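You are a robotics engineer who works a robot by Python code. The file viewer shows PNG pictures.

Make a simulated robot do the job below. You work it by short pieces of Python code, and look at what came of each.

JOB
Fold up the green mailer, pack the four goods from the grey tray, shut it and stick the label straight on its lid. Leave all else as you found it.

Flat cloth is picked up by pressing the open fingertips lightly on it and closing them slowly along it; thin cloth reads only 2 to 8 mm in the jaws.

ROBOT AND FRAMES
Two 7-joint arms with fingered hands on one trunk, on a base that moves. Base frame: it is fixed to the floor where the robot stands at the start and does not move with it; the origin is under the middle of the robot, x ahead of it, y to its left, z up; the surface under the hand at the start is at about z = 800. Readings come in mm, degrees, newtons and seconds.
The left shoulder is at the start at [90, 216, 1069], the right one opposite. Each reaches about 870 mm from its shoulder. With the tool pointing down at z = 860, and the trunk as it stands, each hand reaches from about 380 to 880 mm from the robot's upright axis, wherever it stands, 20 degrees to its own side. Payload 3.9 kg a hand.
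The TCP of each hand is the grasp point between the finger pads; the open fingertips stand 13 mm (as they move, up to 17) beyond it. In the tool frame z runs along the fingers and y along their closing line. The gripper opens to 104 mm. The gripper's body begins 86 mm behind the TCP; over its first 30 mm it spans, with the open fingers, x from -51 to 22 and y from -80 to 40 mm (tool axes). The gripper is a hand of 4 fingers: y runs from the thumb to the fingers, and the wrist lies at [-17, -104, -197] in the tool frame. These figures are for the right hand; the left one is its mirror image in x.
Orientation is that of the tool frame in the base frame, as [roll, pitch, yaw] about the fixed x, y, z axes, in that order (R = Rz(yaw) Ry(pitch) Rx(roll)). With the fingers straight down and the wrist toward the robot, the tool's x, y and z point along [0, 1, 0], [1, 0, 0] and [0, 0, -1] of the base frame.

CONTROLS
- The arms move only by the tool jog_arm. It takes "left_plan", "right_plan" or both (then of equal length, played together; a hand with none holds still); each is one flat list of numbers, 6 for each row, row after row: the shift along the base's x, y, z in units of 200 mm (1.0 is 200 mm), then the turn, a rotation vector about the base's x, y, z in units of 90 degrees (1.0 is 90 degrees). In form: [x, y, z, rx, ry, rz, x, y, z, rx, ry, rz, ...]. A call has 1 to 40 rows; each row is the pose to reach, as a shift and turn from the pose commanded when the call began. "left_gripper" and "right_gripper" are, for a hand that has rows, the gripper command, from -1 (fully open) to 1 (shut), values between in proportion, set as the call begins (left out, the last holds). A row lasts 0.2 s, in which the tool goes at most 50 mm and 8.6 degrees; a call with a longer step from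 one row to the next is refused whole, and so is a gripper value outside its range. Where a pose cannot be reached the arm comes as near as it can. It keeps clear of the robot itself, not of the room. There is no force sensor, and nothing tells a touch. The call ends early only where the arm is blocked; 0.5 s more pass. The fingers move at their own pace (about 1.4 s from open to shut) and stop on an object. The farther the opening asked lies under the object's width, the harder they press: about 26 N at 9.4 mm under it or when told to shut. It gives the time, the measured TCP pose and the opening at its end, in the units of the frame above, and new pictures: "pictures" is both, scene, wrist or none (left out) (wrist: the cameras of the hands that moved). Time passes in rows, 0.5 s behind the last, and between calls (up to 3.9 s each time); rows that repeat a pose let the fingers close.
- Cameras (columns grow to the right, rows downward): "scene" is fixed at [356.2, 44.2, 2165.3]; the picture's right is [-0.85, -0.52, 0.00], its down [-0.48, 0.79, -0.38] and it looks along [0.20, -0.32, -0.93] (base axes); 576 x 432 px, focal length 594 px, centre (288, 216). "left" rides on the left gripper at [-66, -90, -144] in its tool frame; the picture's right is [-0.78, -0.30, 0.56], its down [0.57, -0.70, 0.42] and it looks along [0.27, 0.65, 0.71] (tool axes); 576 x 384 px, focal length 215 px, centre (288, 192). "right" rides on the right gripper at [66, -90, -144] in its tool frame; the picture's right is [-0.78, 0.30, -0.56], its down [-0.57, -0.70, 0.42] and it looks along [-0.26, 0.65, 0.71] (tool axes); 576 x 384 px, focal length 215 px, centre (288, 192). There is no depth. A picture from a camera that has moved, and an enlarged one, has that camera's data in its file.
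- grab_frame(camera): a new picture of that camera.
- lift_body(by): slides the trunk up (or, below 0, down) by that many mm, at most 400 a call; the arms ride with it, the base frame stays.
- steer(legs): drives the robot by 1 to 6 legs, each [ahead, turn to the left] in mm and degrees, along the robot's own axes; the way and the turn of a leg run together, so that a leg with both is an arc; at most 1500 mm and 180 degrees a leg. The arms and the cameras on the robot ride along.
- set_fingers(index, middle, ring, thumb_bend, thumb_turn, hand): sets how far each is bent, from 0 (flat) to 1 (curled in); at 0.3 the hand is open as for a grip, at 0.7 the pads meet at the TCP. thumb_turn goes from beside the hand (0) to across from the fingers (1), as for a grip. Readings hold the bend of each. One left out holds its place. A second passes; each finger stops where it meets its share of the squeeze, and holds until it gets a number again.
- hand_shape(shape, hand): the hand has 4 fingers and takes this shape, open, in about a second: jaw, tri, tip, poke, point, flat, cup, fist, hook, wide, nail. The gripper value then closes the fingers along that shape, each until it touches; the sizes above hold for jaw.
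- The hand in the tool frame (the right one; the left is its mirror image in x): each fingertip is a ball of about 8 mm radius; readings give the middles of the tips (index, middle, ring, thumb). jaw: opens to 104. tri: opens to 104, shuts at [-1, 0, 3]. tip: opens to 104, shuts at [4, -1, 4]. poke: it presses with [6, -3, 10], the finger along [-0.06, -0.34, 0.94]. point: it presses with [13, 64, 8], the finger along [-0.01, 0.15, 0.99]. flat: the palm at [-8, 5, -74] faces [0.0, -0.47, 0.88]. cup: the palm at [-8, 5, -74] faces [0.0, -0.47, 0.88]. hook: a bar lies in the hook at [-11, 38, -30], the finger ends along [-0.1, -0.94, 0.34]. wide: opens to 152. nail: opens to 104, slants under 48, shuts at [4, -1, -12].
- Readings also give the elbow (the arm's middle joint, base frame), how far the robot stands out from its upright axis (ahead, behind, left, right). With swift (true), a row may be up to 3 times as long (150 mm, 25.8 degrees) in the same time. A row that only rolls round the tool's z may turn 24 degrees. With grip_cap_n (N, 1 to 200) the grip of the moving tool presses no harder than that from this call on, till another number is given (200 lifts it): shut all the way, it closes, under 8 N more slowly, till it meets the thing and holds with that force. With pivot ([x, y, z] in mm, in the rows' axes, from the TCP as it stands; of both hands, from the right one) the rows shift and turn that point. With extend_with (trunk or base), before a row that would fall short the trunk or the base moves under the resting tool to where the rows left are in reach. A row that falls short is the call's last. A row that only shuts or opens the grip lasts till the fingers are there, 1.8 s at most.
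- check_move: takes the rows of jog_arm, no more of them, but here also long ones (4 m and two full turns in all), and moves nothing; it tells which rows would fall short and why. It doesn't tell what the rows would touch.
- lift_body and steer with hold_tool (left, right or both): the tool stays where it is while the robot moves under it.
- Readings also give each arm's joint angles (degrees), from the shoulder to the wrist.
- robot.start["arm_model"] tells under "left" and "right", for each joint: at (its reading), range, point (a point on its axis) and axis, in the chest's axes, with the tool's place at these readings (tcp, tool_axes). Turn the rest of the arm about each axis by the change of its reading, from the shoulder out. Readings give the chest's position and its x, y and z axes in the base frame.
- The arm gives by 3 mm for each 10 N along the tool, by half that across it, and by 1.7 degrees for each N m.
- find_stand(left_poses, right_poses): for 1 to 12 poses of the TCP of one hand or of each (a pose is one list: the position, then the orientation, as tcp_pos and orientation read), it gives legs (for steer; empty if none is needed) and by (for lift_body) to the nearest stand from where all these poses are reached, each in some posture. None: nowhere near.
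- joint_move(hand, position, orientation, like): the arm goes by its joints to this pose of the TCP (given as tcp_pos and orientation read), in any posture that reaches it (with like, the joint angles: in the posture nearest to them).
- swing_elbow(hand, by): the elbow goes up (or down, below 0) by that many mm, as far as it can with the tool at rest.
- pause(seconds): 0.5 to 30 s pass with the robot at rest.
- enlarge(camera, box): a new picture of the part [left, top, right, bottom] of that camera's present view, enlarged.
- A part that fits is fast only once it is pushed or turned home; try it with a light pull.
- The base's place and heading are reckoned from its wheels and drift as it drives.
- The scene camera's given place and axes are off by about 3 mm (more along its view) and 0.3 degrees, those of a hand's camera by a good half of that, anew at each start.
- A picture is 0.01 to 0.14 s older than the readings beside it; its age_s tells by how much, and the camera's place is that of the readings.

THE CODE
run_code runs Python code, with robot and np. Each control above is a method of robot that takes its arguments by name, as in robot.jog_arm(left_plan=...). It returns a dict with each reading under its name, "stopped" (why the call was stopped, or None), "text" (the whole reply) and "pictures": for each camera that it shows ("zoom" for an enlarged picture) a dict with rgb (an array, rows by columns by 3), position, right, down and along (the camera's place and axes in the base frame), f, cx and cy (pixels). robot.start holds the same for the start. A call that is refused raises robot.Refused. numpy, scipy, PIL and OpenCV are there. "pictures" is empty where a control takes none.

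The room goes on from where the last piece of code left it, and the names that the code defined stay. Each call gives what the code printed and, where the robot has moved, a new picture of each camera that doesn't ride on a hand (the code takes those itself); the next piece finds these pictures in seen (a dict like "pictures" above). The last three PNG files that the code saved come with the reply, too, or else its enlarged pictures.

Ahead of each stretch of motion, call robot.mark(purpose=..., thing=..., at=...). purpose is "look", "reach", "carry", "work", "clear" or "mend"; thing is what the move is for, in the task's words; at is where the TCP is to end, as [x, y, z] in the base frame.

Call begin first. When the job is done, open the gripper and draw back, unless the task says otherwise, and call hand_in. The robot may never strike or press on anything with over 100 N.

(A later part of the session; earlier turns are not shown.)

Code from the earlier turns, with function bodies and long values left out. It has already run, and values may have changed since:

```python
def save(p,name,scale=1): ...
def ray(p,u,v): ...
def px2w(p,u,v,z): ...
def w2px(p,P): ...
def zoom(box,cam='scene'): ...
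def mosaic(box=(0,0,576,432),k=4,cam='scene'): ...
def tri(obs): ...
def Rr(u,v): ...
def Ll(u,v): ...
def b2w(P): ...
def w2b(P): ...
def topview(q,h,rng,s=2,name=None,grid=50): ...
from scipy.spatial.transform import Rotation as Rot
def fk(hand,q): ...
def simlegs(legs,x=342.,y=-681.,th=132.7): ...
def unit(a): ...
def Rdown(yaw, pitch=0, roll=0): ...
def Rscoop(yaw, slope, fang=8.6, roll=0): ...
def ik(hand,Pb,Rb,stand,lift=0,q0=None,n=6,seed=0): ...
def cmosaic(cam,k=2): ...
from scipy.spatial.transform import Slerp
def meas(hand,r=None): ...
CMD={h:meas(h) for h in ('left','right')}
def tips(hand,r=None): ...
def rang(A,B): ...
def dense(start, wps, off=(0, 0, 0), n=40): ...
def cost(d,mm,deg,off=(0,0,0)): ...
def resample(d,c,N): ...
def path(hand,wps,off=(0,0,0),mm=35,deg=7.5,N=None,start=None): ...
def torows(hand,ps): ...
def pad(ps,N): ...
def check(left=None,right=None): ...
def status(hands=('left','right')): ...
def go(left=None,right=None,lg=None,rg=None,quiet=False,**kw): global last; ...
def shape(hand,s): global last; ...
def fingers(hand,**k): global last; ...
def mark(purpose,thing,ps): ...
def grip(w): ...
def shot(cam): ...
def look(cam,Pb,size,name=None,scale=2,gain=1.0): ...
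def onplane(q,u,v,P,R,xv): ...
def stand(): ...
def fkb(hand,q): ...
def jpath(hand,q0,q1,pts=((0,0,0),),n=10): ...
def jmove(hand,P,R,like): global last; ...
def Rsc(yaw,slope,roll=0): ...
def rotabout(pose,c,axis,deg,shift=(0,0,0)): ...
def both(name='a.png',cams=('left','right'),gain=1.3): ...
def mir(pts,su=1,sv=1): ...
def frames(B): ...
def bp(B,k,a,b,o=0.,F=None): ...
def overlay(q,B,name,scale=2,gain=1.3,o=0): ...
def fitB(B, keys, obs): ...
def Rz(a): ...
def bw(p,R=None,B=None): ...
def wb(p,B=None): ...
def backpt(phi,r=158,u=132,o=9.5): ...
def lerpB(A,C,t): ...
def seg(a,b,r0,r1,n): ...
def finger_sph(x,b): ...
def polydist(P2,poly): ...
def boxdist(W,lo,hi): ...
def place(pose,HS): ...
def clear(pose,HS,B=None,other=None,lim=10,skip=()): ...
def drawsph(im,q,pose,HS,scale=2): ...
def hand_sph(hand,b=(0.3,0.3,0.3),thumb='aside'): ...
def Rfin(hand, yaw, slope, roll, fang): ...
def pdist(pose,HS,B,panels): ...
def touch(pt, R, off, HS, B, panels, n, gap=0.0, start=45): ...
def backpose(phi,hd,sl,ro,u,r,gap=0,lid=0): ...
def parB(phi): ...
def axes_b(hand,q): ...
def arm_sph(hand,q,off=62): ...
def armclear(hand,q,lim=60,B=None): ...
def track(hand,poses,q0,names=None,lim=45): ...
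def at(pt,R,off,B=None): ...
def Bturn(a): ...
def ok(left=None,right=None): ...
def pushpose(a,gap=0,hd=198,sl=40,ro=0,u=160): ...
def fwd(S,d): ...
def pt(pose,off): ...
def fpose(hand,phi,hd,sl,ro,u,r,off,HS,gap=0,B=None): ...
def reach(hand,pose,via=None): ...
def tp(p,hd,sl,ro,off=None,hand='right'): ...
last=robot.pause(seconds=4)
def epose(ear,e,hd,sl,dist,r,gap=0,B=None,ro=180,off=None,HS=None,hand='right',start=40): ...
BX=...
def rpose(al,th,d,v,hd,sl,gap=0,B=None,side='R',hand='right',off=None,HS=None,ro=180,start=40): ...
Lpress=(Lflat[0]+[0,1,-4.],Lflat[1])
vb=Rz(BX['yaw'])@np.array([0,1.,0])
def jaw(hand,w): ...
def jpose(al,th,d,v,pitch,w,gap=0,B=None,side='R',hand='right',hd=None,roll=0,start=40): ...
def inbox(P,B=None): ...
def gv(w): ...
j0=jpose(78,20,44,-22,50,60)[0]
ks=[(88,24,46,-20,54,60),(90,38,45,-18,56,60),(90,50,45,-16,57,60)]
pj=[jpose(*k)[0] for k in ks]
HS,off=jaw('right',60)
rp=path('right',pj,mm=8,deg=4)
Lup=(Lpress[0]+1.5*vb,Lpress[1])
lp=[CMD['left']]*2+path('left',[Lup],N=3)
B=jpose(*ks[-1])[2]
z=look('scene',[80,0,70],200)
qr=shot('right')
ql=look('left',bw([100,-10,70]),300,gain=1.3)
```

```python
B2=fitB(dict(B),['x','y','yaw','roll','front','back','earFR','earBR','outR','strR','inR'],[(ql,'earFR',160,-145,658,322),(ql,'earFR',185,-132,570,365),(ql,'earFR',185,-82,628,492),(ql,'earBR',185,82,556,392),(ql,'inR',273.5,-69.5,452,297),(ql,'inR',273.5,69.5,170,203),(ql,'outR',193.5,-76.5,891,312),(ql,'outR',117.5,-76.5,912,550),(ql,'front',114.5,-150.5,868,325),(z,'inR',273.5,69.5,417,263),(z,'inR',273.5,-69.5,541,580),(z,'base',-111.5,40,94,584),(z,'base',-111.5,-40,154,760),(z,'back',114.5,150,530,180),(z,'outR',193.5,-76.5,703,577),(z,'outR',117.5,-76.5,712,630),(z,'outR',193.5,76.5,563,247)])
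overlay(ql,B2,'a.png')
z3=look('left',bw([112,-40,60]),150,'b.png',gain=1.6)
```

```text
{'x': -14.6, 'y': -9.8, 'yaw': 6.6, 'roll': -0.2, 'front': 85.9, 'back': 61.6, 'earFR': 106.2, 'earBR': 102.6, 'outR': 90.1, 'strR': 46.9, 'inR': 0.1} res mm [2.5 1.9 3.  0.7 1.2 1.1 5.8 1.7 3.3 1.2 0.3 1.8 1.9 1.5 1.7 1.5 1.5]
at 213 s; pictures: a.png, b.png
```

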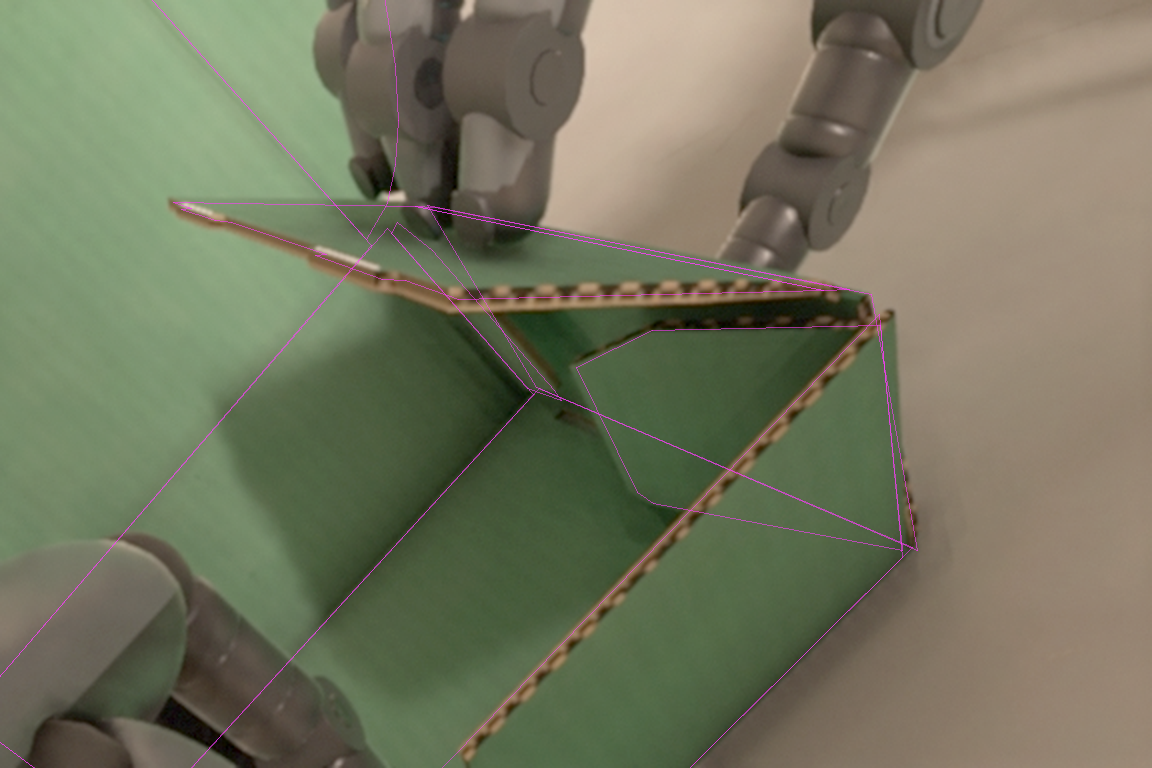

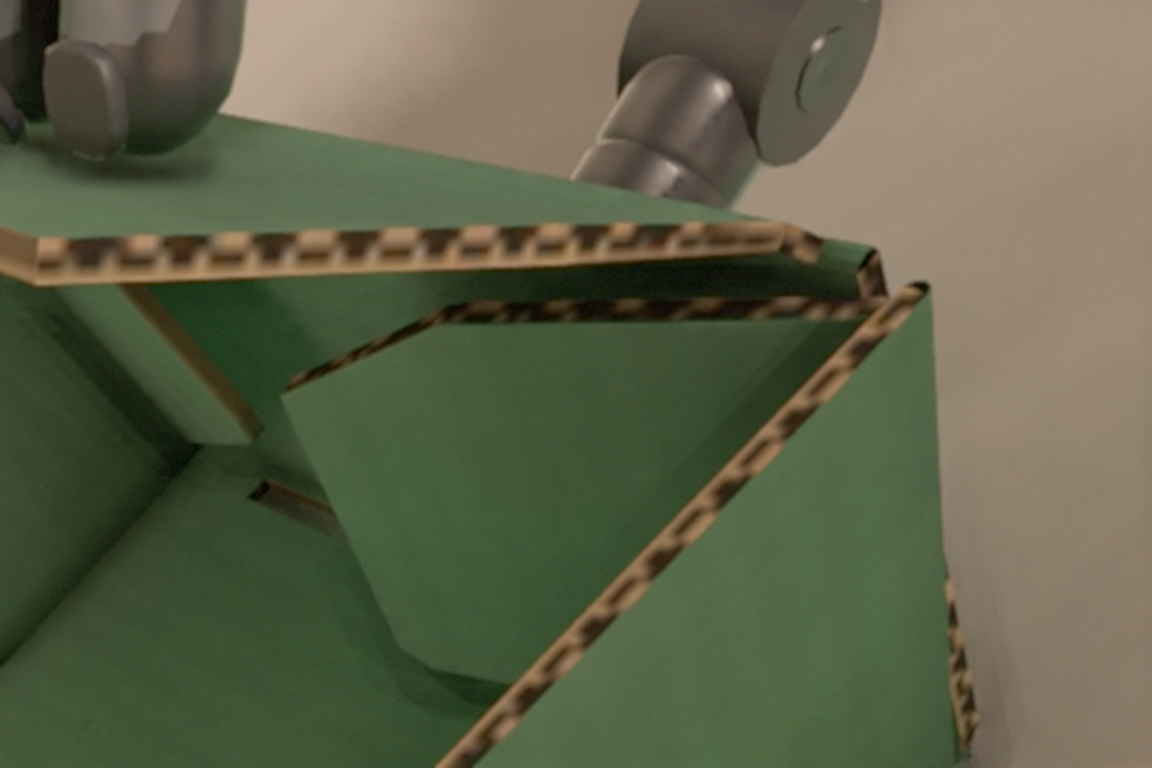

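```python
BX.update(x=-14.8,y=-10,yaw=6.5,front=84,back=61.6,earFR=104,earBR=102,outR=91,strR=24,inR=24)
def nothumb(HS):
    m=np.array([not nm.startswith('thumb') for nm in HS[1]]); return (HS[0][m],[nm for nm in HS[1] if not nm.startswith('thumb')])
JL50,offL=jaw('left',50)
def lidpose(phi,gap=0,r=176,pitch=0,lid=0,hd=90):
    Bk=dict(BX,back=phi,lid=lid); F=frames(Bk)
    p=bp(Bk,'dustL',-157,75+r); n=-F['dustL'][0][:,2]
    pose,d=touch(p,Rz(BX['yaw'])@Rdown(hd,pitch),offL,nothumb(JL50),Bk,('dustL',),n,gap,start=25)
    return pose,d,Bk
JR60=jaw('right',60)[0]
pl=[]
for k in [(61.6,7,180,-8),(61.6,0,180,-8),(70,0,178,-6),(80,0,176,-3),(89,0,175,0,2)]:
    pose,d,Bk=lidpose(*k); pl.append(pose); print(k[0],inbox(pose[0]).round(),d,clear(pose,JL50,Bk,(CMD['right'],JR60),lim=20))
lp=path('left',[(CMD['left'][0]+[0,0,50],CMD['left'][1]),(bw([-130,40,200]),pl[0][1]),(pl[0][0]+[0,-3,48],pl[0][1]),pl[0]],mm=42,deg=6)
for a in lp: print(inbox(a[0]).round(),clear(a,JL50,BX,(CMD['right'],JR60),lim=15))
print(ok(lp+pl)); q=track('left',lp[::3]+pl,last['left_joint angles'])
```

```text
61.6 [-146.  151.  156.] (np.float64(6.936749217229828), 'index/dustL', array([-134.,  293.])) {'index/lid': 17, 'index/tuck': 19, 'index/dustL': 7, 'indextip/dustL': 15, 'middle/dustL': 19, 'middletip/dustL': 16, 'ring/dustL': 17, 'ringtip/dustL': 16}
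61.6 [-146.  144.  160.] (np.float64(0.0840301731614943), 'index/dustL', array([-134.,  281.])) {'index/lid': 15, 'index/tuck': 19, 'index/dustL': 0, 'indextip/dustL': 8, 'middle/dustL': 11, 'middletip/dustL': 8, 'ring/dustL': 10, 'ringtip/dustL': 9}
70 [-146.  117.  171.] (np.float64(0.02070334639242155), 'index/dustL', array([-134.,  280.])) {'index/lid': 15, 'index/tuck': 19, 'index/dustL': 0, 'indextip/dustL': 5, 'middle/dustL': 9, 'middletip/dustL': 5, 'ring/dustL': 8, 'ringtip/dustL': 7}
80 [-146.   84.  179.] (np.float64(0.02327303676039172), 'index/dustL', array([-134.,  278.])) {'index/lid': 16, 'indextip/lid': 19, 'index/tuck': 19, 'index/dustL': 0, 'indextip/dustL': 1, 'middle/dustL': 6, 'middletip/dustL': 2, 'ring/dustL': 6, 'ringtip/dustL': 4}
89 [-146.   52.  181.] (np.float64(0.02406559672118469), 'indextip/dustL', array([-134.,  251.])) {'index/lid': 17, 'indextip/lid': 19, 'index/tuck': 20, 'palm/tuck': 19, 'index/dustL': 2, 'indextip/dustL': 0, 'middle/dustL': 6, 'middletip/dustL': 1, 'ring/dustL': 6, 'ringtip/dustL': 3}
[-25. -73.  88.] {'thumbtip/front': 14}
[-41. -56. 114.] {}
[-63. -32. 136.] {}
[-86.  -8. 157.] {}
[-108.   16.  179.] {}
[-130.   40.  200.] {}
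[-136.   79.  202.] {}
[-142.  118.  203.] {}
[-146.  149.  195.] {'index/dustL': 5, 'indextip/dustL': -1, 'middle/dustL': 14, 'middletip/dustL': 7}
[-146.  151.  156.] {'index/dustL': 7}
every row is in reach
0 0.0 [  5.  88. -54. 131.   9. -35.  71.] elb [-235. -439.  449.] wr [ -60. -187.  284.] {}
1 0.0 [  2.  85. -28. 127.  46. -49.  47.] elb [-234. -436.  442.] wr [-115. -116.  361.] {}
2 0.0 [ 32.  83. -43. 109.  64. -55.  39.] elb [-231. -367.  460.] wr [-167.  -24.  411.] {}
3 0.0 [ 44.  69. -55.  88.  65. -52.  31.] elb [-206. -300.  428.] wr [-185.   46.  365.] {}
4 0.0 [ 44.  69. -55.  88.  65. -52.  31.] elb [-206. -300.  428.] wr [-185.   46.  365.] {}
5 0.0 [ 44.  71. -55.  90.  65. -52.  32.] elb [-210. -306.  433.] wr [-184.   39.  369.] {}
6 0.0 [ 38.  77. -52.  99.  62. -50.  37.] elb [-223. -338.  445.] wr [-180.    6.  377.] {}
7 0.0 [ 26.  82. -42. 109.  56. -48.  42.] elb [-232. -379.  449.] wr [-175.  -38.  380.] {}
8 0.0 [ 10.  86. -30. 116.  50. -44.  46.] elb [-235. -418.  452.] wr [-171.  -81.  377.] {}
at 213 s; pictures: scene
```

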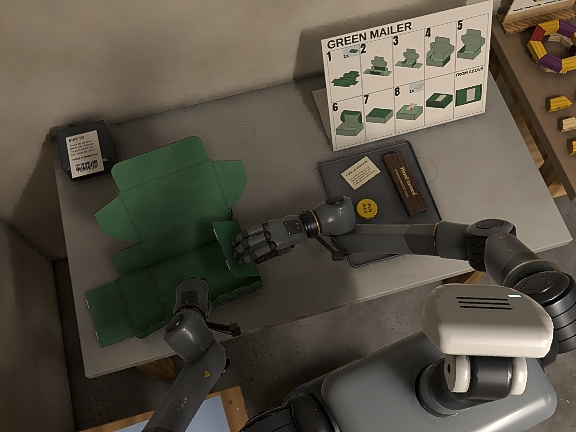

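```python
lp=[CMD['left']]*2+path('left',[(CMD['left'][0]+[0,0,50],CMD['left'][1]),(bw([-125,40,205]),pl[0][1]),(pl[0][0]+[0,6,60],pl[0][1])],mm=42,deg=6)
for a in lp[-3:]: print(inbox(a[0]).round(),clear(a,JL50,BX,lim=15))
mark('reach','lid of the green mailer',[pl[0]])
go(lp,None,lg=gv(50)); status(('right',))
z=look('scene',[20,20,70],260); overlay(z,BX,'a.png'); qr=shot('right'); overlay(qr,BX,'b.png'); ql=shot('left'); overlay(ql,BX,'c.png')
```

```text
[-132.   80.  209.] {}
[-139.  118.  213.] {}
[-145.  157.  216.] {}
["left joints allow a turn about the tool's z of: [70.0, -120.0]"]
left tcp [-176.1  128.   214.9] err [ 0.8 -1.5 -1.3] rot 0.3 w 49.1 q [ 41.  66. -40.  89.  63. -64.  27.] elb [-201. -299.  417.]
   tips [[-168.8, 160.0, 205.8], [-190.7, 159.4, 206.1], [-211.3, 157.4, 210.3], [-172.7, 93.5, 216.5]] tool [[-10.7, 32.0, 4.6], [11.1, 33.7, 4.0], [31.8, 33.3, -0.2], [0.4, -34.6, 3.4]] bend [0.51, 0.51, 0.51, 0.51, 1.0]
right tcp [ 94.5 -26.6  90.8] err [-0.9  0.1  0.6] rot 0.2 w 59.9 q [ 32.  25. -72.  66.  -6.  49.  42.] elb [ 550. -188.  263.]
   tips [[71.9, -39.5, 120.3], [69.5, -19.0, 120.8], [70.8, 4.3, 122.1], [113.6, -24.8, 56.8]] tool [[10.3, 37.8, 3.8], [-10.4, 38.2, 3.6], [-33.4, 37.2, -0.4], [0.3, -39.0, 2.5]] bend [0.47, 0.47, 0.47, 0.47, 1.0]
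at 217 s; pictures: scene, a.png, b.png, c.png
```

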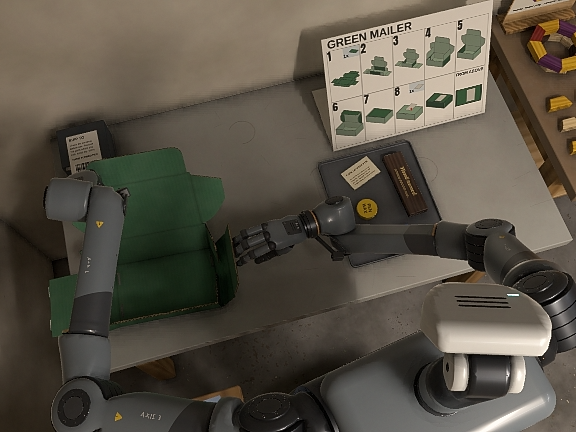

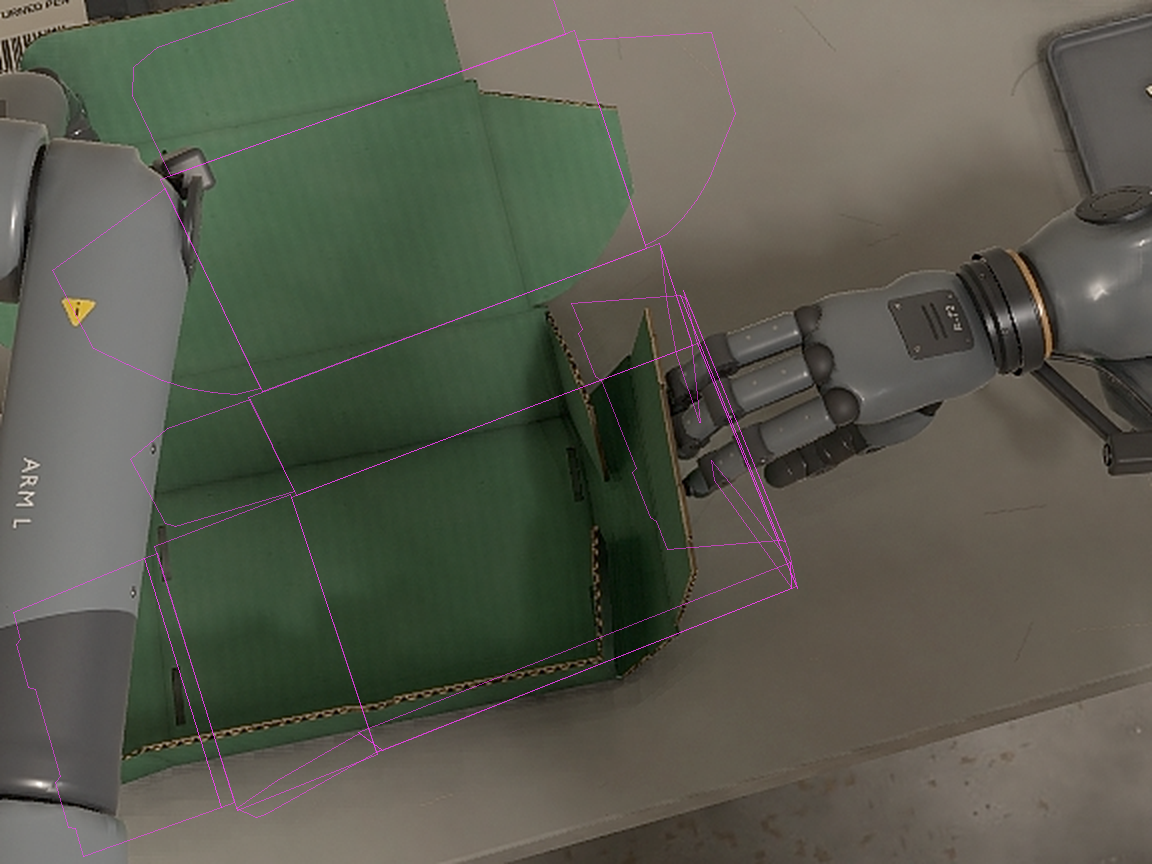

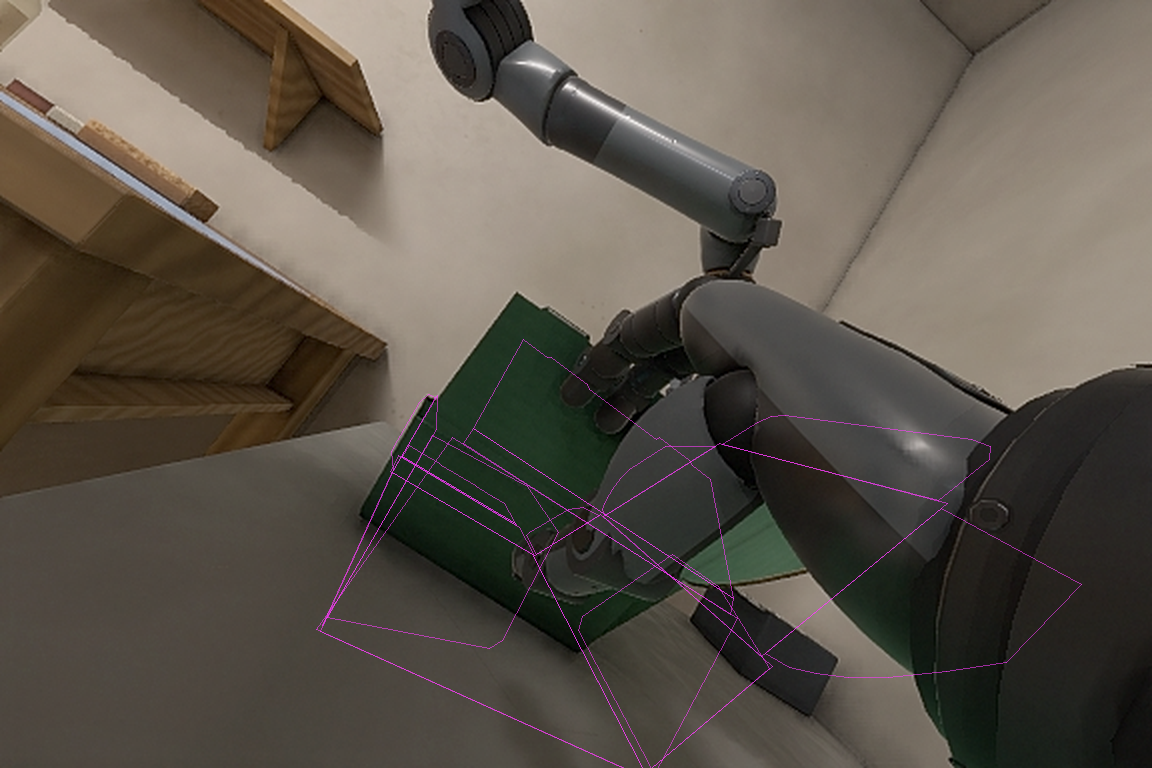

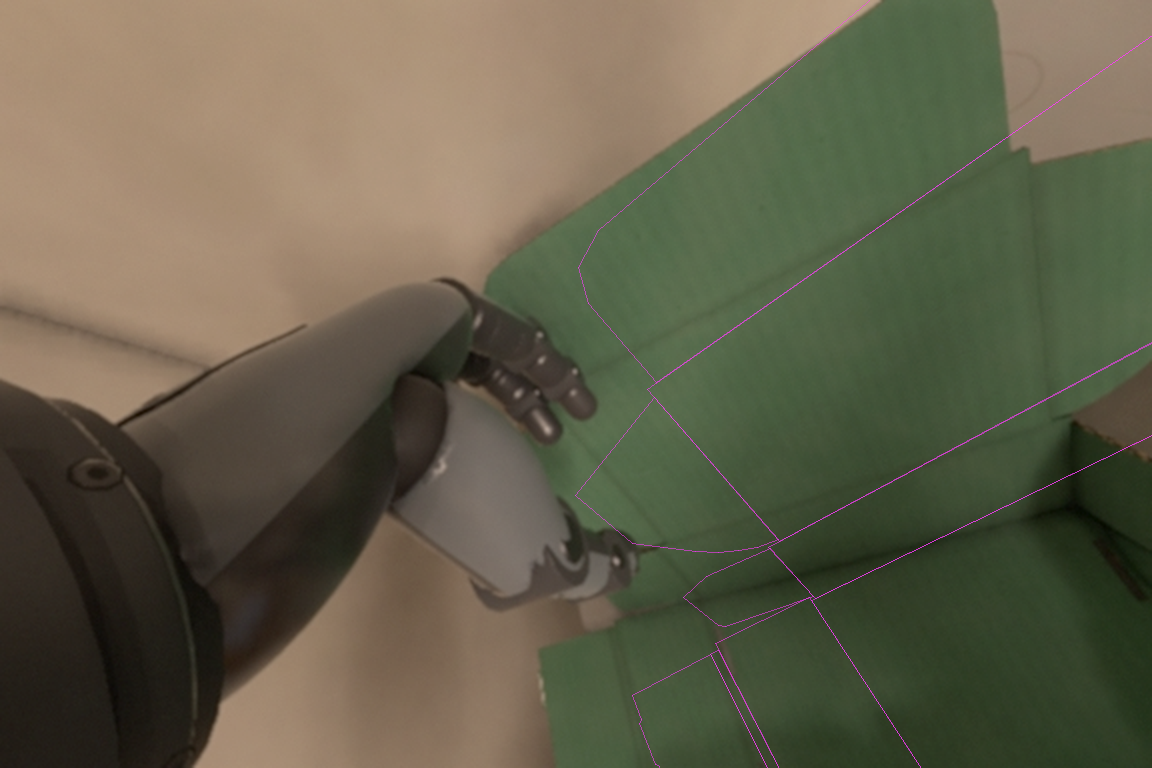

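```python
BX=fitB(dict(BX,x=-95,y=-20,yaw=-3,outR=55,strR=12,inR=12,earFR=85,earBR=82,front=83),['x','y','yaw','front','back','lid','earFR','earBR','outR','inR'],[(z,'base',-111.5,40,163,554),(z,'base',-111.5,-40,179,697),(z,'base',111.5,40,575,474),(z,'front',114.5,-150.5,601,660),(z,'earFR',185,-132,595,528),(z,'earBR',185,82,606,479),(z,'back',114.5,150,548,309),(z,'lid',107,296,476,80),(z,'dustR',173,267,616,107),(z,'inR',273.5,69.5,646,309),(z,'inR',273.5,-69.5,694,572),(z,'outR',117.5,-76.5,620,679),(z,'outR',193.5,76.5,628,355),(ql,'lid',107,296,1027,147),(ql,'back',114.5,150,1075,421),(ql,'inL',-273.5,69.5,538,649),(qr,'inR',273.5,-69.5,517,293),(qr,'outR',117.5,76.5,580,653)])
z=look('scene',[-60,30,70],330); overlay(z,BX,'a.png')
print(clear(meas('left'),JL50,BX,lim=40),clear(meas('right'),JR60,BX,lim=10))
```

```text
{'x': -102.9, 'y': -8.8, 'yaw': -4.3, 'front': 82.1, 'back': 62.7, 'lid': -4.0, 'earFR': 84.6, 'earBR': 77.5, 'outR': 62.0, 'inR': 5.2} res mm [1.5 0.5 0.7 0.6 0.6 3.4 1.2 1.3 1.  1.6 0.8 0.9 0.7 2.5 2.1 2.1 2.4 4.4]
{'index/lid': 17, 'indextip/lid': 15, 'middle/lid': 15, 'middletip/lid': 18, 'ring/lid': 26, 'ringtip/lid': 27, 'index/tuck': 15, 'indextip/tuck': 15, 'middle/tuck': 11, 'middletip/tuck': 18, 'ring/tuck': 26, 'ringtip/tuck': 29, 'index/dustL': 31, 'indextip/dustL': 29, 'middle/dustL': 19, 'middletip/dustL': 19, 'ring/dustL': 26, 'ringtip/dustL': 24} {'index/inR': 8, 'indextip/inR': 4, 'middle/inR': -1, 'middletip/inR': -1, 'ring/inR': -1, 'ringtip/inR': -4}
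at 217 s; pictures: a.png
```

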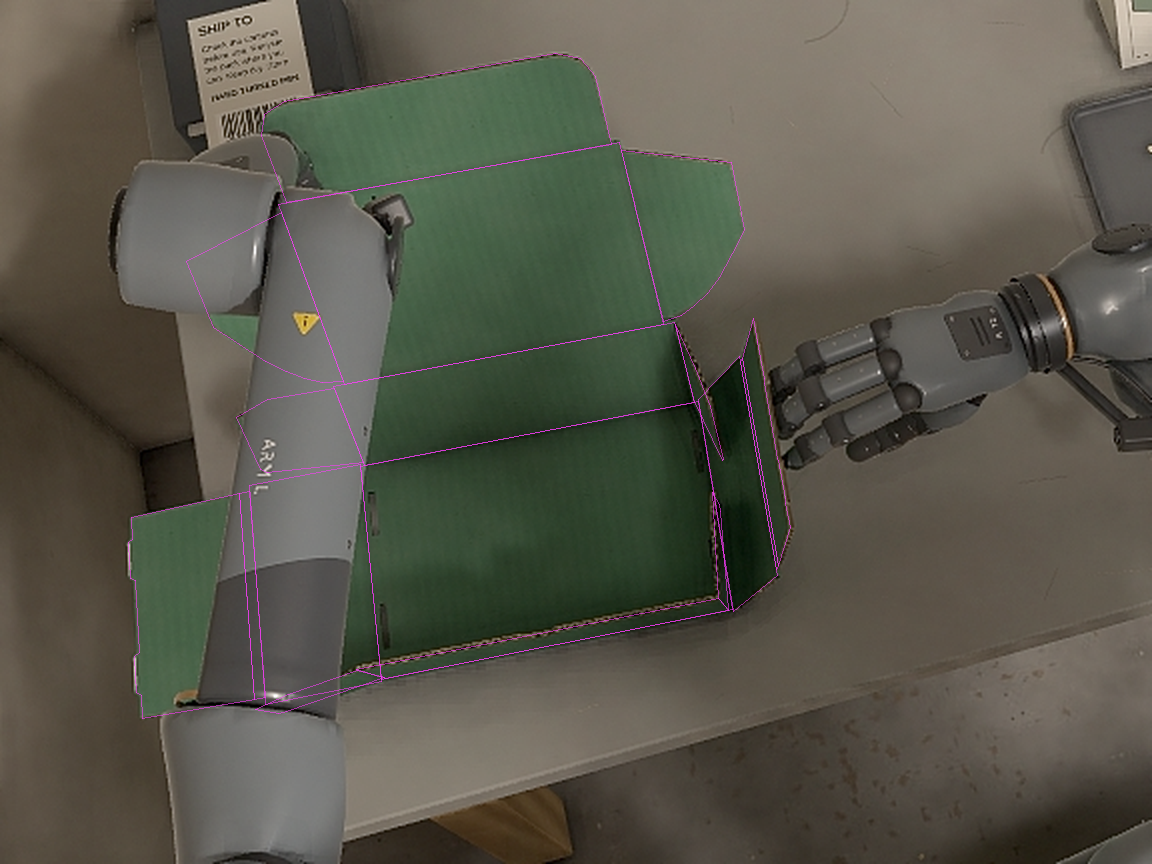

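```python
BN=dict(BX,x=100,y=-15,yaw=15,outR=45,strR=7,inR=7,front=87,back=62,lid=0)
JL104,_=jaw('left',104); TH=np.array([0,-60,2.])
def onlythumb(HS):
    m=np.array([nm.startswith('thumb') for nm in HS[1]]); return (HS[0][m],[nm for nm in HS[1] if nm.startswith('thumb')])
def tpose(e,hd,sl,dist,r,gap=0,B=None,ro=90):
    Bk=dict(B or BX); Bk['earBL']=e; F=frames(Bk)
    p=bp(Bk,'earBL',-(114.5+dist),75+r); n=-F['earBL'][0][:,2]
    pose,d=touch(p,Rz(Bk['yaw'])@Rfin('left',hd,sl,ro,0),TH,onlythumb(JL104),Bk,('earBL',),n,gap,30)
    return pose,d,Bk
kt=[(-7,0,18,56,64,10),(-7,0,18,56,64),(20,0,18,54,54),(45,0,17,52,46),(70,0,16,50,40),(95,0,15,48,40),(120,0,15,44,42),(140,0,15,38,46)]
ptL=[]
for k in kt:
    pose,d,Bk=tpose(*k,B=BN); ptL.append(pose); print(k[0],'tcp',inbox(pose[0],BN).round(),'th',inbox(pt(pose,TH)[0],BN).round(),d[1:],clear(pose,JL104,Bk,lim=12,skip=('earBL',)))
JL4,_=jaw('left',4)
for phi in (82,89):
    Bk=dict(BN,back=phi,earBL=172); g=at([-91,75+54/np.tan(np.radians(phi))-2,54],Rfin('left',0,14,90+(90-phi)*0,0),(0,0,0),BN); print(phi,clear(g,JL4,Bk,lim=12)); ptL.append(g)
q=track('left',ptL,[30,60,-40,80,60,-50,30])
print(ptL[0][1].round(2), rang(ptL[0][1],CMD['left'][1]))
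pinR=at([35,-81,54],Rdown(90,0),(0,0,0)); pinN=at([35,-78,54],Rdown(90,0),(0,0,0),BN)
q=track('right',[pinR,pinN],[30,30,-70,90,-20,-40,80])
```

```text
-7 tcp [-169.  190.   46.] th [-167.  130.   45.] ('thumb/earBL', array([-183.,  143.])) {'ring/table': 6, 'ringtip/table': 4}
-7 tcp [-171.  180.   51.] th [-169.  120.   50.] ('thumbtip/earBL', array([-170.,  139.])) {'ring/table': 11, 'ringtip/table': 9}
20 tcp [-171.  152.   54.] th [-169.   92.   53.] ('thumbtip/earBL', array([-168.,  129.])) {}
45 tcp [-160.  130.   57.] th [-158.   70.   56.] ('thumbtip/earBL', array([-166.,  121.])) {}
70 tcp [-143.  115.   58.] th [-141.   55.   57.] ('thumbtip/earBL', array([-164.,  115.])) {}
95 tcp [-122.  111.   60.] th [-120.   51.   60.] ('thumbtip/earBL', array([-162.,  115.])) {}
120 tcp [-103.  117.   59.] th [-101.   57.   59.] ('thumbtip/earBL', array([-158.,  117.])) {'palm/dustL': 12}
140 tcp [-94. 128.  58.] th [-92.  68.  57.] ('thumbtip/earBL', array([-152.,  121.])) {'palm/dustL': 9}
82 {'index/back': -1, 'indextip/back': -3, 'middle/back': 6, 'middletip/back': 0, 'ring/back': 8, 'ringtip/back': 3, 'thumb/back': 8, 'thumbtip/back': 2, 'index/lid': 1, 'indextip/lid': 2, 'index/earBL': 2, 'indextip/earBL': 1, 'middle/earBL': 8, 'middletip/earBL': 3, 'ring/earBL': 9, 'ringtip/earBL': 5, 'thumb/earBL': 6, 'thumbtip/earBL': -2, 'index/dustL': 4, 'ring/table': 12, 'ringtip/table': 12}
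89 {'ringtip/base': 11, 'index/back': 1, 'indextip/back': -2, 'middle/back': 5, 'middletip/back': -2, 'ring/back': 4, 'ringtip/back': -1, 'thumb/back': 8, 'thumbtip/back': 2, 'index/lid': 4, 'indextip/lid': 4, 'index/earBL': 4, 'indextip/earBL': 2, 'middle/earBL': 7, 'middletip/earBL': 2, 'ring/earBL': 5, 'ringtip/earBL': 1, 'thumb/earBL': 6, 'thumbtip/earBL': -2, 'index/dustL': 7, 'ring/table': 12, 'ringtip/table': 12}
0 0.6 [ 38.  27.  28.  22.  88. -70. -30.] elb [ -92. -241.  306.] wr [-271.  -27.   91.] {}
1 0.0 [ 28.  24.  25.  39.  90. -69. -22.] elb [ -80. -277.  270.] wr [-270.  -36.   96.] {}
2 0.0 [ 18.  23.  19.  55.  94. -67. -15.] elb [ -77. -326.  243.] wr [-263.  -62.   99.] {}
3 0.0 [ 11.  22.  17.  64.  96. -65. -12.] elb [ -71. -357.  229.] wr [-248.  -81.   98.] {}
4 0.0 [  7.  21.  15.  71.  97. -63. -10.] elb [ -63. -377.  221.] wr [-228.  -91.   96.] {}
5 0.0 [  6.  20.  13.  74.  98. -60.  -9.] elb [ -56. -385.  217.] wr [-207.  -91.   95.] {}
6 0.0 [  6.  19.  11.  74.  97. -58.  -8.] elb [ -52. -381.  216.] wr [-190.  -80.   94.] {}
7 0.0 [  9.  19.  10.  72.  97. -57.  -9.] elb [ -51. -368.  218.] wr [-184.  -66.   92.] {}
8 0.0 [ -1.  18.   9.  82.  99. -56.  -8.] elb [ -44. -417.  209.] wr [-170. -112.   85.] {}
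9 0.0 [ -2.  18.   9.  83.  99. -56.  -8.] elb [ -43. -424.  208.] wr [-168. -118.   85.] {}
[[-0.3  -0.26  0.92]
 [-0.08  0.97  0.25]
 [-0.95 -0.   -0.31]] 73.3975429309267
0 13.2 [  73.  -23. -102.   55.   42.  -79.  121.] elb [ 285. -185.  372.] wr [ -46. -195.  254.] {}
1 0.0 [ 41.  26. -89. 110.   3. -84.  95.] elb [ 543. -155.  283.] wr [ 197. -178.  250.] {}
at 217 s; pictures: none, as the robot has not moved
```

```python
JR30,_=jaw('right',30)
pinR=at([68,-82,54],Rdown(96,0),(0,0,0)); print(pinR[0].round(),clear(pinR,JR30,dict(BX,outR=48,strR=7,inR=7),lim=15))
track('right',[pinR],[45,10,-90,80,20,-70,100])
R0=CMD['right'][1]; S=Slerp([0,1],Rot.from_matrix([R0,pinR[1]]))
rp=path('right',[(np.array([140,-50,105.]),S(0.2).as_matrix()),(np.array([95,-165,140.]),S(0.6).as_matrix()),(pinR[0]+[15,-12,62],S(0.97).as_matrix()),(pinR[0]+[0,0,42],pinR[1])],mm=40,deg=7.5)
Br=dict(BX,outR=47,strR=7,inR=7)
for b in rp: print(b[0].round(),clear(b,JR60,Br,lim=15))
Rw=Slerp([0,1],Rot.from_matrix([CMD['left'][1],ptL[0][1]]))(0.6).as_matrix()
lp=path('left',[(np.array([-190,70,235.]),CMD['left'][1]),(np.array([-215,20,235.]),Rw)],N=len(rp))
for a in lp[::3]: print(a[0].round(),clear(a,JL104,BX,lim=25))
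print(len(rp),ok(lp,rp+[pinR]))
```

```text
[-41. -96.  54.] {'index/front': 15, 'indextip/front': 11, 'middletip/front': 14, 'thumb/front': 15, 'thumbtip/front': 13, 'ring/earFR': 7, 'ringtip/earFR': 7}
0 0.0 [ 64. -17. -97.  63.  29. -83. 114.] elb [ 316. -174.  343.] wr [ -21. -199.  251.] {}
[111. -35.  95.] {'index/inR': -1, 'indextip/inR': 5, 'middle/inR': 8, 'middletip/inR': 7, 'ring/inR': 3, 'ringtip/inR': 6}
[126. -43. 100.] {'index/inR': -5, 'indextip/inR': -4, 'middle/inR': -2, 'middletip/inR': -5, 'ring/inR': -5, 'ringtip/inR': -8}
[140. -51. 105.] {'index/inR': 3, 'indextip/inR': -4, 'middle/inR': 5, 'middletip/inR': 0, 'ring/inR': 9, 'ringtip/inR': 5}
[132. -71. 111.] {'index/inR': 3, 'indextip/inR': -2, 'middle/inR': 3, 'middletip/inR': -3, 'ring/inR': 8, 'ringtip/inR': 3}
[124. -90. 117.] {'index/inR': 10, 'indextip/inR': 6, 'middle/inR': 5, 'middletip/inR': -3, 'ring/inR': 7, 'ringtip/inR': 2}
[ 117. -110.  123.] {'indextip/inR': 14, 'middle/inR': 9, 'middletip/inR': 3, 'ring/inR': 6, 'ringtip/inR': -1}
[ 109. -129.  129.] {'middletip/inR': 9, 'ring/inR': 8, 'ringtip/inR': 1}
[ 101. -149.  135.] {'ring/inR': 14, 'ringtip/inR': 7}
[  91. -163.  139.] {}
[  69. -153.  135.] {'ringtip/inR': 14}
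[  47. -142.  130.] {}
[  25. -132.  126.] {}
[   2. -121.  122.] {}
[ -20. -111.  117.] {}
[-41. -96.  96.] {}
[-181.  113.  222.] {'index/lid': 18, 'indextip/lid': 10, 'middle/lid': 16, 'middletip/lid': 12, 'index/tuck': 13, 'indextip/tuck': 8, 'middle/tuck': 11, 'middletip/tuck': 11, 'indextip/dustL': 22, 'middle/dustL': 20, 'middletip/dustL': 14, 'ringtip/dustL': 24}
[-191.   68.  235.] {}
[-198.   55.  235.] {}
[-204.   42.  235.] {}
[-211.   29.  235.] {}
15 right hand would fall short: row 14, 16 (row 14: the arm would meet the robot's body; short by 9.0 mm and 3.0 degrees; the last pose is in reach with the trunk moved by -
at 217 s; pictures: scene
```

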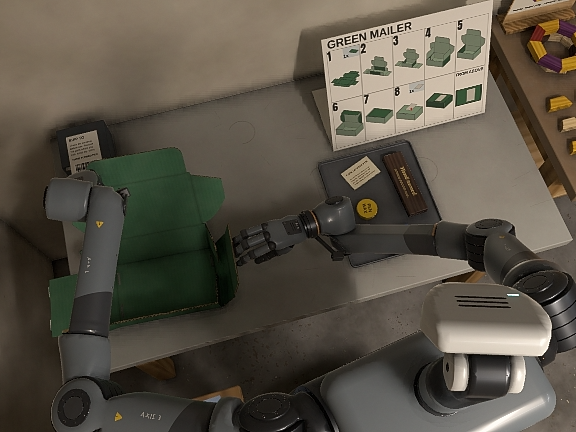

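```python
pinR=at([58,-82,56],Rdown(97,0,22),(0,0,0)); print(pinR[1].round(2),pinR[0].round(),clear(pinR,JR30,Br,lim=15))
if (pinR[1]@np.array([0,0,-1.]))[0]<0: pinR=at([58,-82,56],Rdown(97,0,-22),(0,0,0)); print('flip',clear(pinR,JR30,Br,lim=15))
track('right',[pinR],[45,10,-90,80,20,-70,100])
S=Slerp([0,1],Rot.from_matrix([R0,pinR[1]]))
rp=path('right',[(np.array([165,-50,98.]),S(0.15).as_matrix()),(np.array([120,-175,125.]),S(0.6).as_matrix()),(pinR[0]+[25,-14,62],S(0.97).as_matrix()),(pinR[0]+[8,0,44],pinR[1])],mm=42,deg=7.5)
for b in rp: print(b[0].round(),clear(b,JR60,Br,lim=15))
lp=path('left',[(np.array([-190,70,235.]),CMD['left'][1]),(np.array([-215,20,235.]),Rw)],N=len(rp))
pinN=at([58,-78,56],Rz(-BX['yaw'])@pinR[1],(0,0,0),BN)
print(len(rp),ok(lp,rp+[pinR,pinN]))
```

```text
[[-0.93 -0.05 -0.37]
 [-0.04  1.   -0.02]
 [ 0.37  0.   -0.93]] [-51. -95.  56.] {'indextip/front': 12, 'middletip/front': 14, 'thumb/front': 14, 'thumbtip/front': 12, 'ring/earFR': 5}
0 0.0 [ 41.  -7. -86.  74.  -3. -71. 115.] elb [ 389. -200.  265.] wr [  43. -195.  232.] {}
[129. -38.  94.] {'index/inR': -3, 'indextip/inR': -7, 'middle/inR': -6, 'middletip/inR': -9, 'ring/inR': -7, 'ringtip/inR': -9}
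[163. -49.  98.] {}
[158. -69. 102.] {}
[151. -89. 107.] {'indextip/inR': 12, 'middletip/inR': 14}
[ 144. -110.  111.] {'indextip/inR': 9, 'middle/inR': 13, 'middletip/inR': 10}
[ 136. -130.  115.] {'middle/inR': 12, 'middletip/inR': 8}
[ 129. -150.  120.] {}
[ 122. -171.  124.] {}
[  98. -165.  124.] {'ring/inR': 9, 'ringtip/inR': 11}
[  69. -152.  123.] {'ring/inR': 2, 'ringtip/inR': 4}
[  40. -139.  121.] {}
[  11. -126.  120.] {}
[ -18. -113.  118.] {}
[-43. -95. 100.] {}
14 every row is in reach
at 217 s; pictures: scene
```

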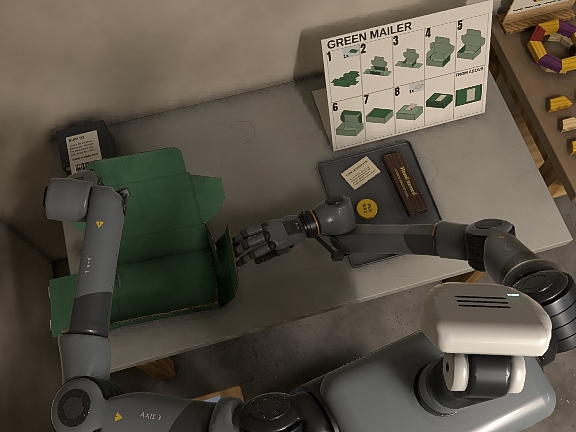

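```python
rp=path('right',[(np.array([165,-50,98.]),S(0.15).as_matrix()),(np.array([130,-172,122.]),S(0.55).as_matrix()),(np.array([50,-172,124.]),S(0.82).as_matrix()),(pinR[0]+[22,-12,60],S(0.98).as_matrix()),(pinR[0]+[10,0,44],pinR[1])],mm=42,deg=7.5)
print([min(clear(b,JR60,Br,lim=30).values(),default=30) for b in rp])
lp=path('left',[(np.array([-190,70,235.]),CMD['left'][1]),(np.array([-215,20,235.]),Rw)],N=len(rp)); print(ok(lp,rp))
mark('mend','front wall of the green mailer, which slid aside',[pinR])
go(lp,rp,rg=gv(44))
z=look('scene',[-60,0,70],300); overlay(z,Br,'a.png'); qr=shot('right'); overlay(qr,Br,'b.png')
```

```text
[-8, 24, 18, 14, 14, 16, 27, 23, 13, 14, 23, 30, 19, 15]
every row is in reach
["left joints allow a turn about the tool's z of: [70.0, -150.0]", "right joints allow a turn about the tool's z of: [0.0, -170.0]"]
left tcp [-213.2   19.4  234.5] err [ 1.8 -0.6 -0.5] rot 0.2 w 49.1 q [  3.  81.  -6.  91. 122. -48.   3.] elb [-232. -436.  438.]
   tips [[-208.4, 53.0, 237.5], [-224.7, 51.2, 223.0], [-242.2, 47.2, 211.9], [-204.9, -14.3, 232.8]] tool [[-10.7, 32.0, 4.6], [11.1, 33.7, 4.0], [31.8, 33.3, -0.2], [0.4, -34.6, 3.4]] bend [0.51, 0.51, 0.51, 0.51, 1.0]
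right tcp [-40.  -96.1  99.8] err [ 1.2 -1.2 -0.2] rot 0.3 w 43.5 q [ 34.  -7. -77.  82.  -8. -76. 105.] elb [ 396. -224.  250.]
   tips [[-51.2, -66.6, 98.5], [-33.4, -65.8, 92.3], [-12.0, -64.9, 87.3], [-39.7, -127.1, 96.8]] tool [[8.6, 30.0, 4.7], [-10.3, 30.0, 3.8], [-32.0, 29.8, 0.4], [0.0, -31.0, 3.4]] bend [0.53, 0.53, 0.53, 0.54, 1.0]
at 222 s; pictures: scene, a.png, b.png
```

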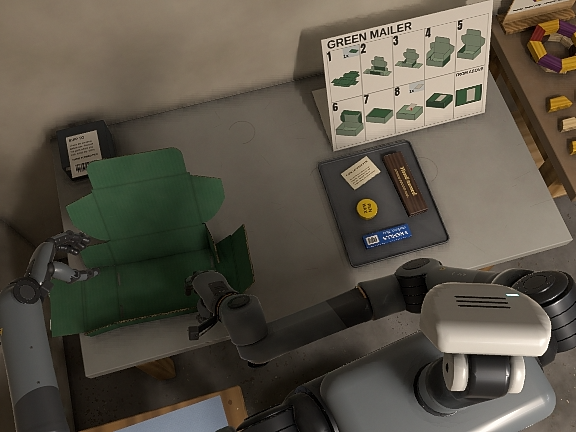

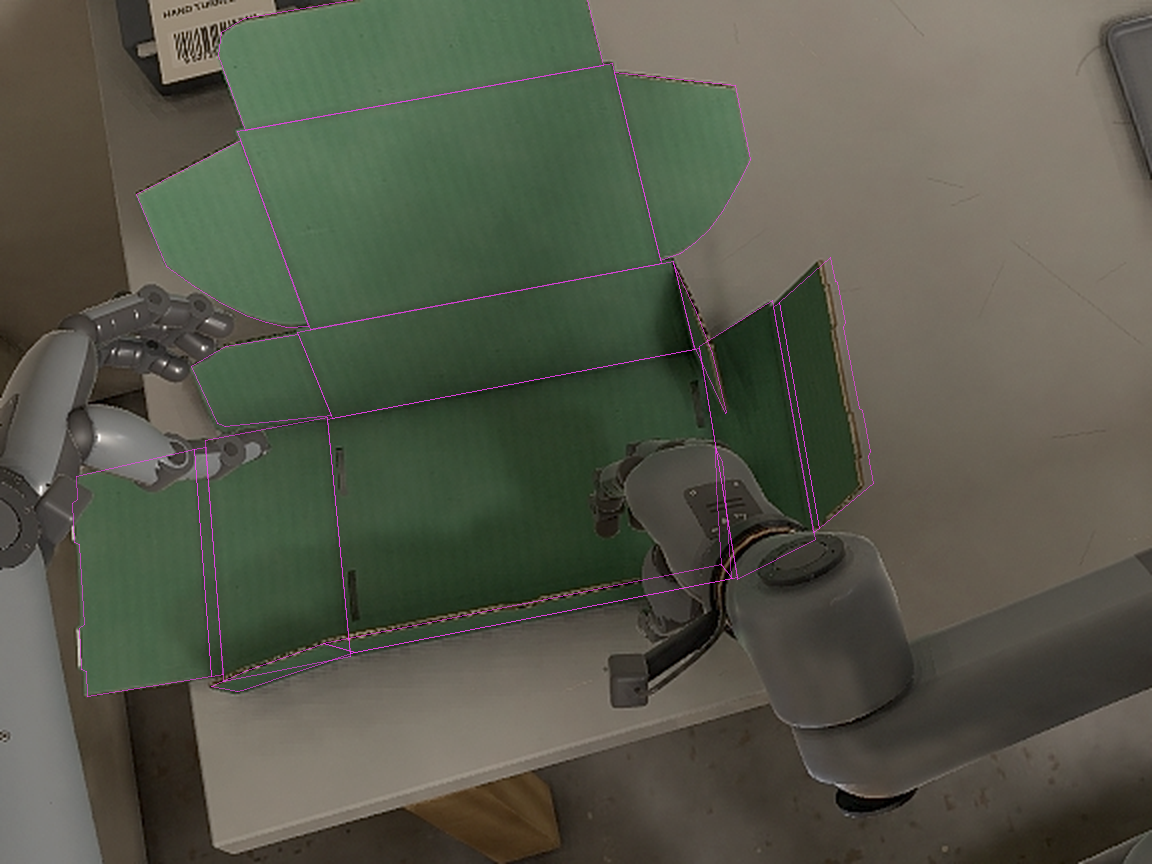

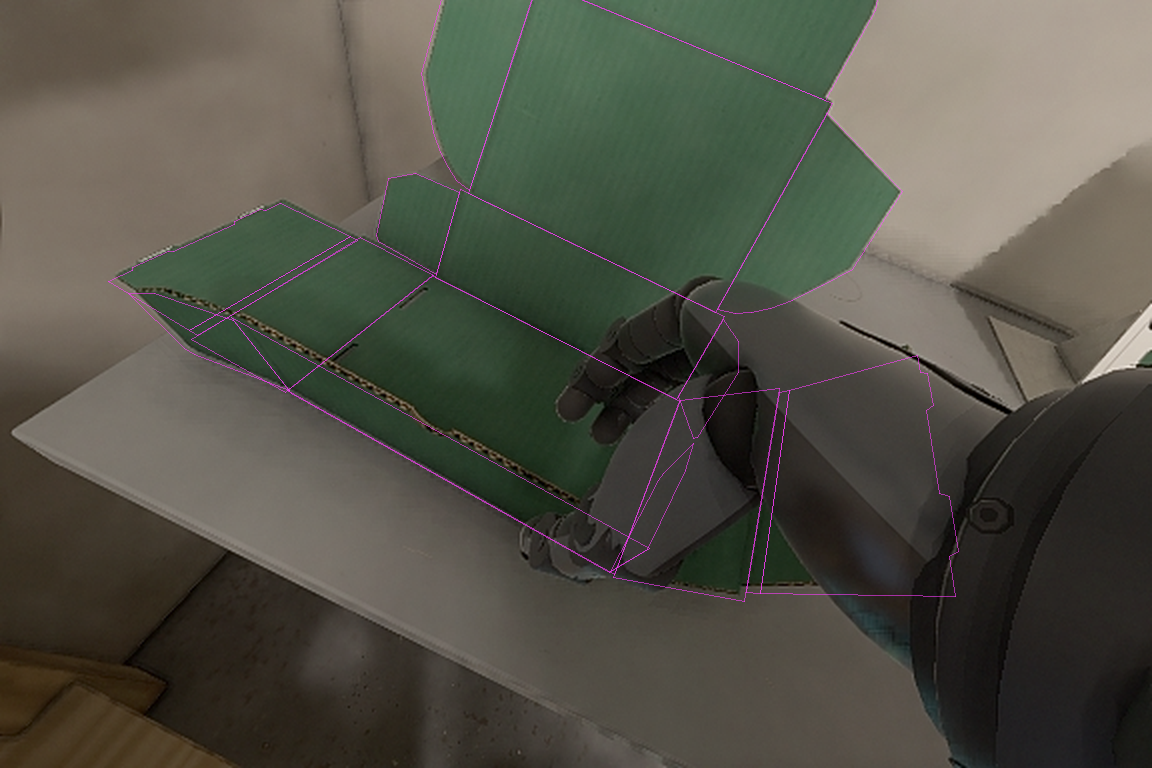

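```python
go(None,path('right',[pinR],mm=20),rg=gv(26),quiet=True)
go(None,[pinR],rg=1.0)
Rn=Rz(107-92.7)@pinR[1]
pinN=(bw([58,-80,57],None,BN),Rn)
rp=path('right',[pinN],mm=24,deg=3); n=len(rp)
preL=(ptL[0][0]+Rz(15)@np.array([-62,-8,50.]),ptL[0][1])
lp=[CMD['left']]*3+path('left',[preL],N=n-3,)
print(n,ok(lp,rp),[clear(a,JL104,BN,lim=30) for a in lp[-2:]])
mark('carry','green mailer',rp)
go(lp,rp,lg=-1.0)
z=look('scene',[80,20,70],330); overlay(z,dict(BN,outR=48,strR=8,inR=8),'a.png'); qr=shot('right'); overlay(qr,BN,'b.png'); ql=shot('left'); overlay(ql,BN,'c.png')
```

```text
["right joints allow a turn about the tool's z of: [10.0, -150.0]"]
["right joints allow a turn about the tool's z of: [10.0, -150.0]"]
right tcp [-51.3 -95.   55.9] err [-0.2 -0.1 -0.1] rot 0.3 w 0.0 q [ 44.  -6. -87.  74.  -1. -70. 117.] elb [ 390. -195.  270.]
   tips [[-58.1, -88.2, 56.3], [-42.8, -89.4, 47.2], [-23.3, -89.7, 44.8], [-52.5, -101.9, 53.7]] tool [[6.1, 7.1, 2.0], [-11.4, 5.2, 4.8], [-30.4, 3.9, -0.3], [0.6, -6.8, 2.6]] bend [0.7, 0.7, 0.71, 0.71, 1.0]
10 every row is in reach [{}, {}]
["left joints allow a turn about the tool's z of: [0.0, -90.0]", "right joints allow a turn about the tool's z of: [100.0, -360.0]"]
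left tcp [-170.   100.7   94.5] err [ 0.5  0.1 -1. ] rot 0.3 w 95.4 q [ 29.  42.  -6.  36. 125. -66. -23.] elb [-145. -294.  315.]
   tips [[-178.6, 159.2, 105.5], [-184.1, 157.7, 82.8], [-195.8, 156.6, 60.7], [-154.0, 42.7, 93.9]] tool [[-12.4, 58.8, 3.0], [10.9, 58.7, 4.6], [35.6, 60.6, 0.5], [0.2, -60.2, 0.8]] bend [0.3, 0.3, 0.3, 0.37, 0.98]
right tcp [177.  -76.5  55.8] err [ 0.3  0.7 -1.2] rot 0.3 w 0.0 q [ 39.  44. -90. 117.  -4. -54. 109.] elb [ 629. -167.  315.]
   tips [[167.3, -71.7, 54.2], [183.9, -69.0, 47.1], [203.0, -64.6, 44.7], [178.1, -84.2, 53.9]] tool [[6.8, 7.4, 4.5], [-11.4, 5.2, 4.8], [-30.4, 3.9, -0.3], [0.4, -7.7, 2.2]] bend [0.7, 0.7, 0.71, 0.71, 1.0]
at 230 s; pictures: scene, a.png, b.png, c.png
```

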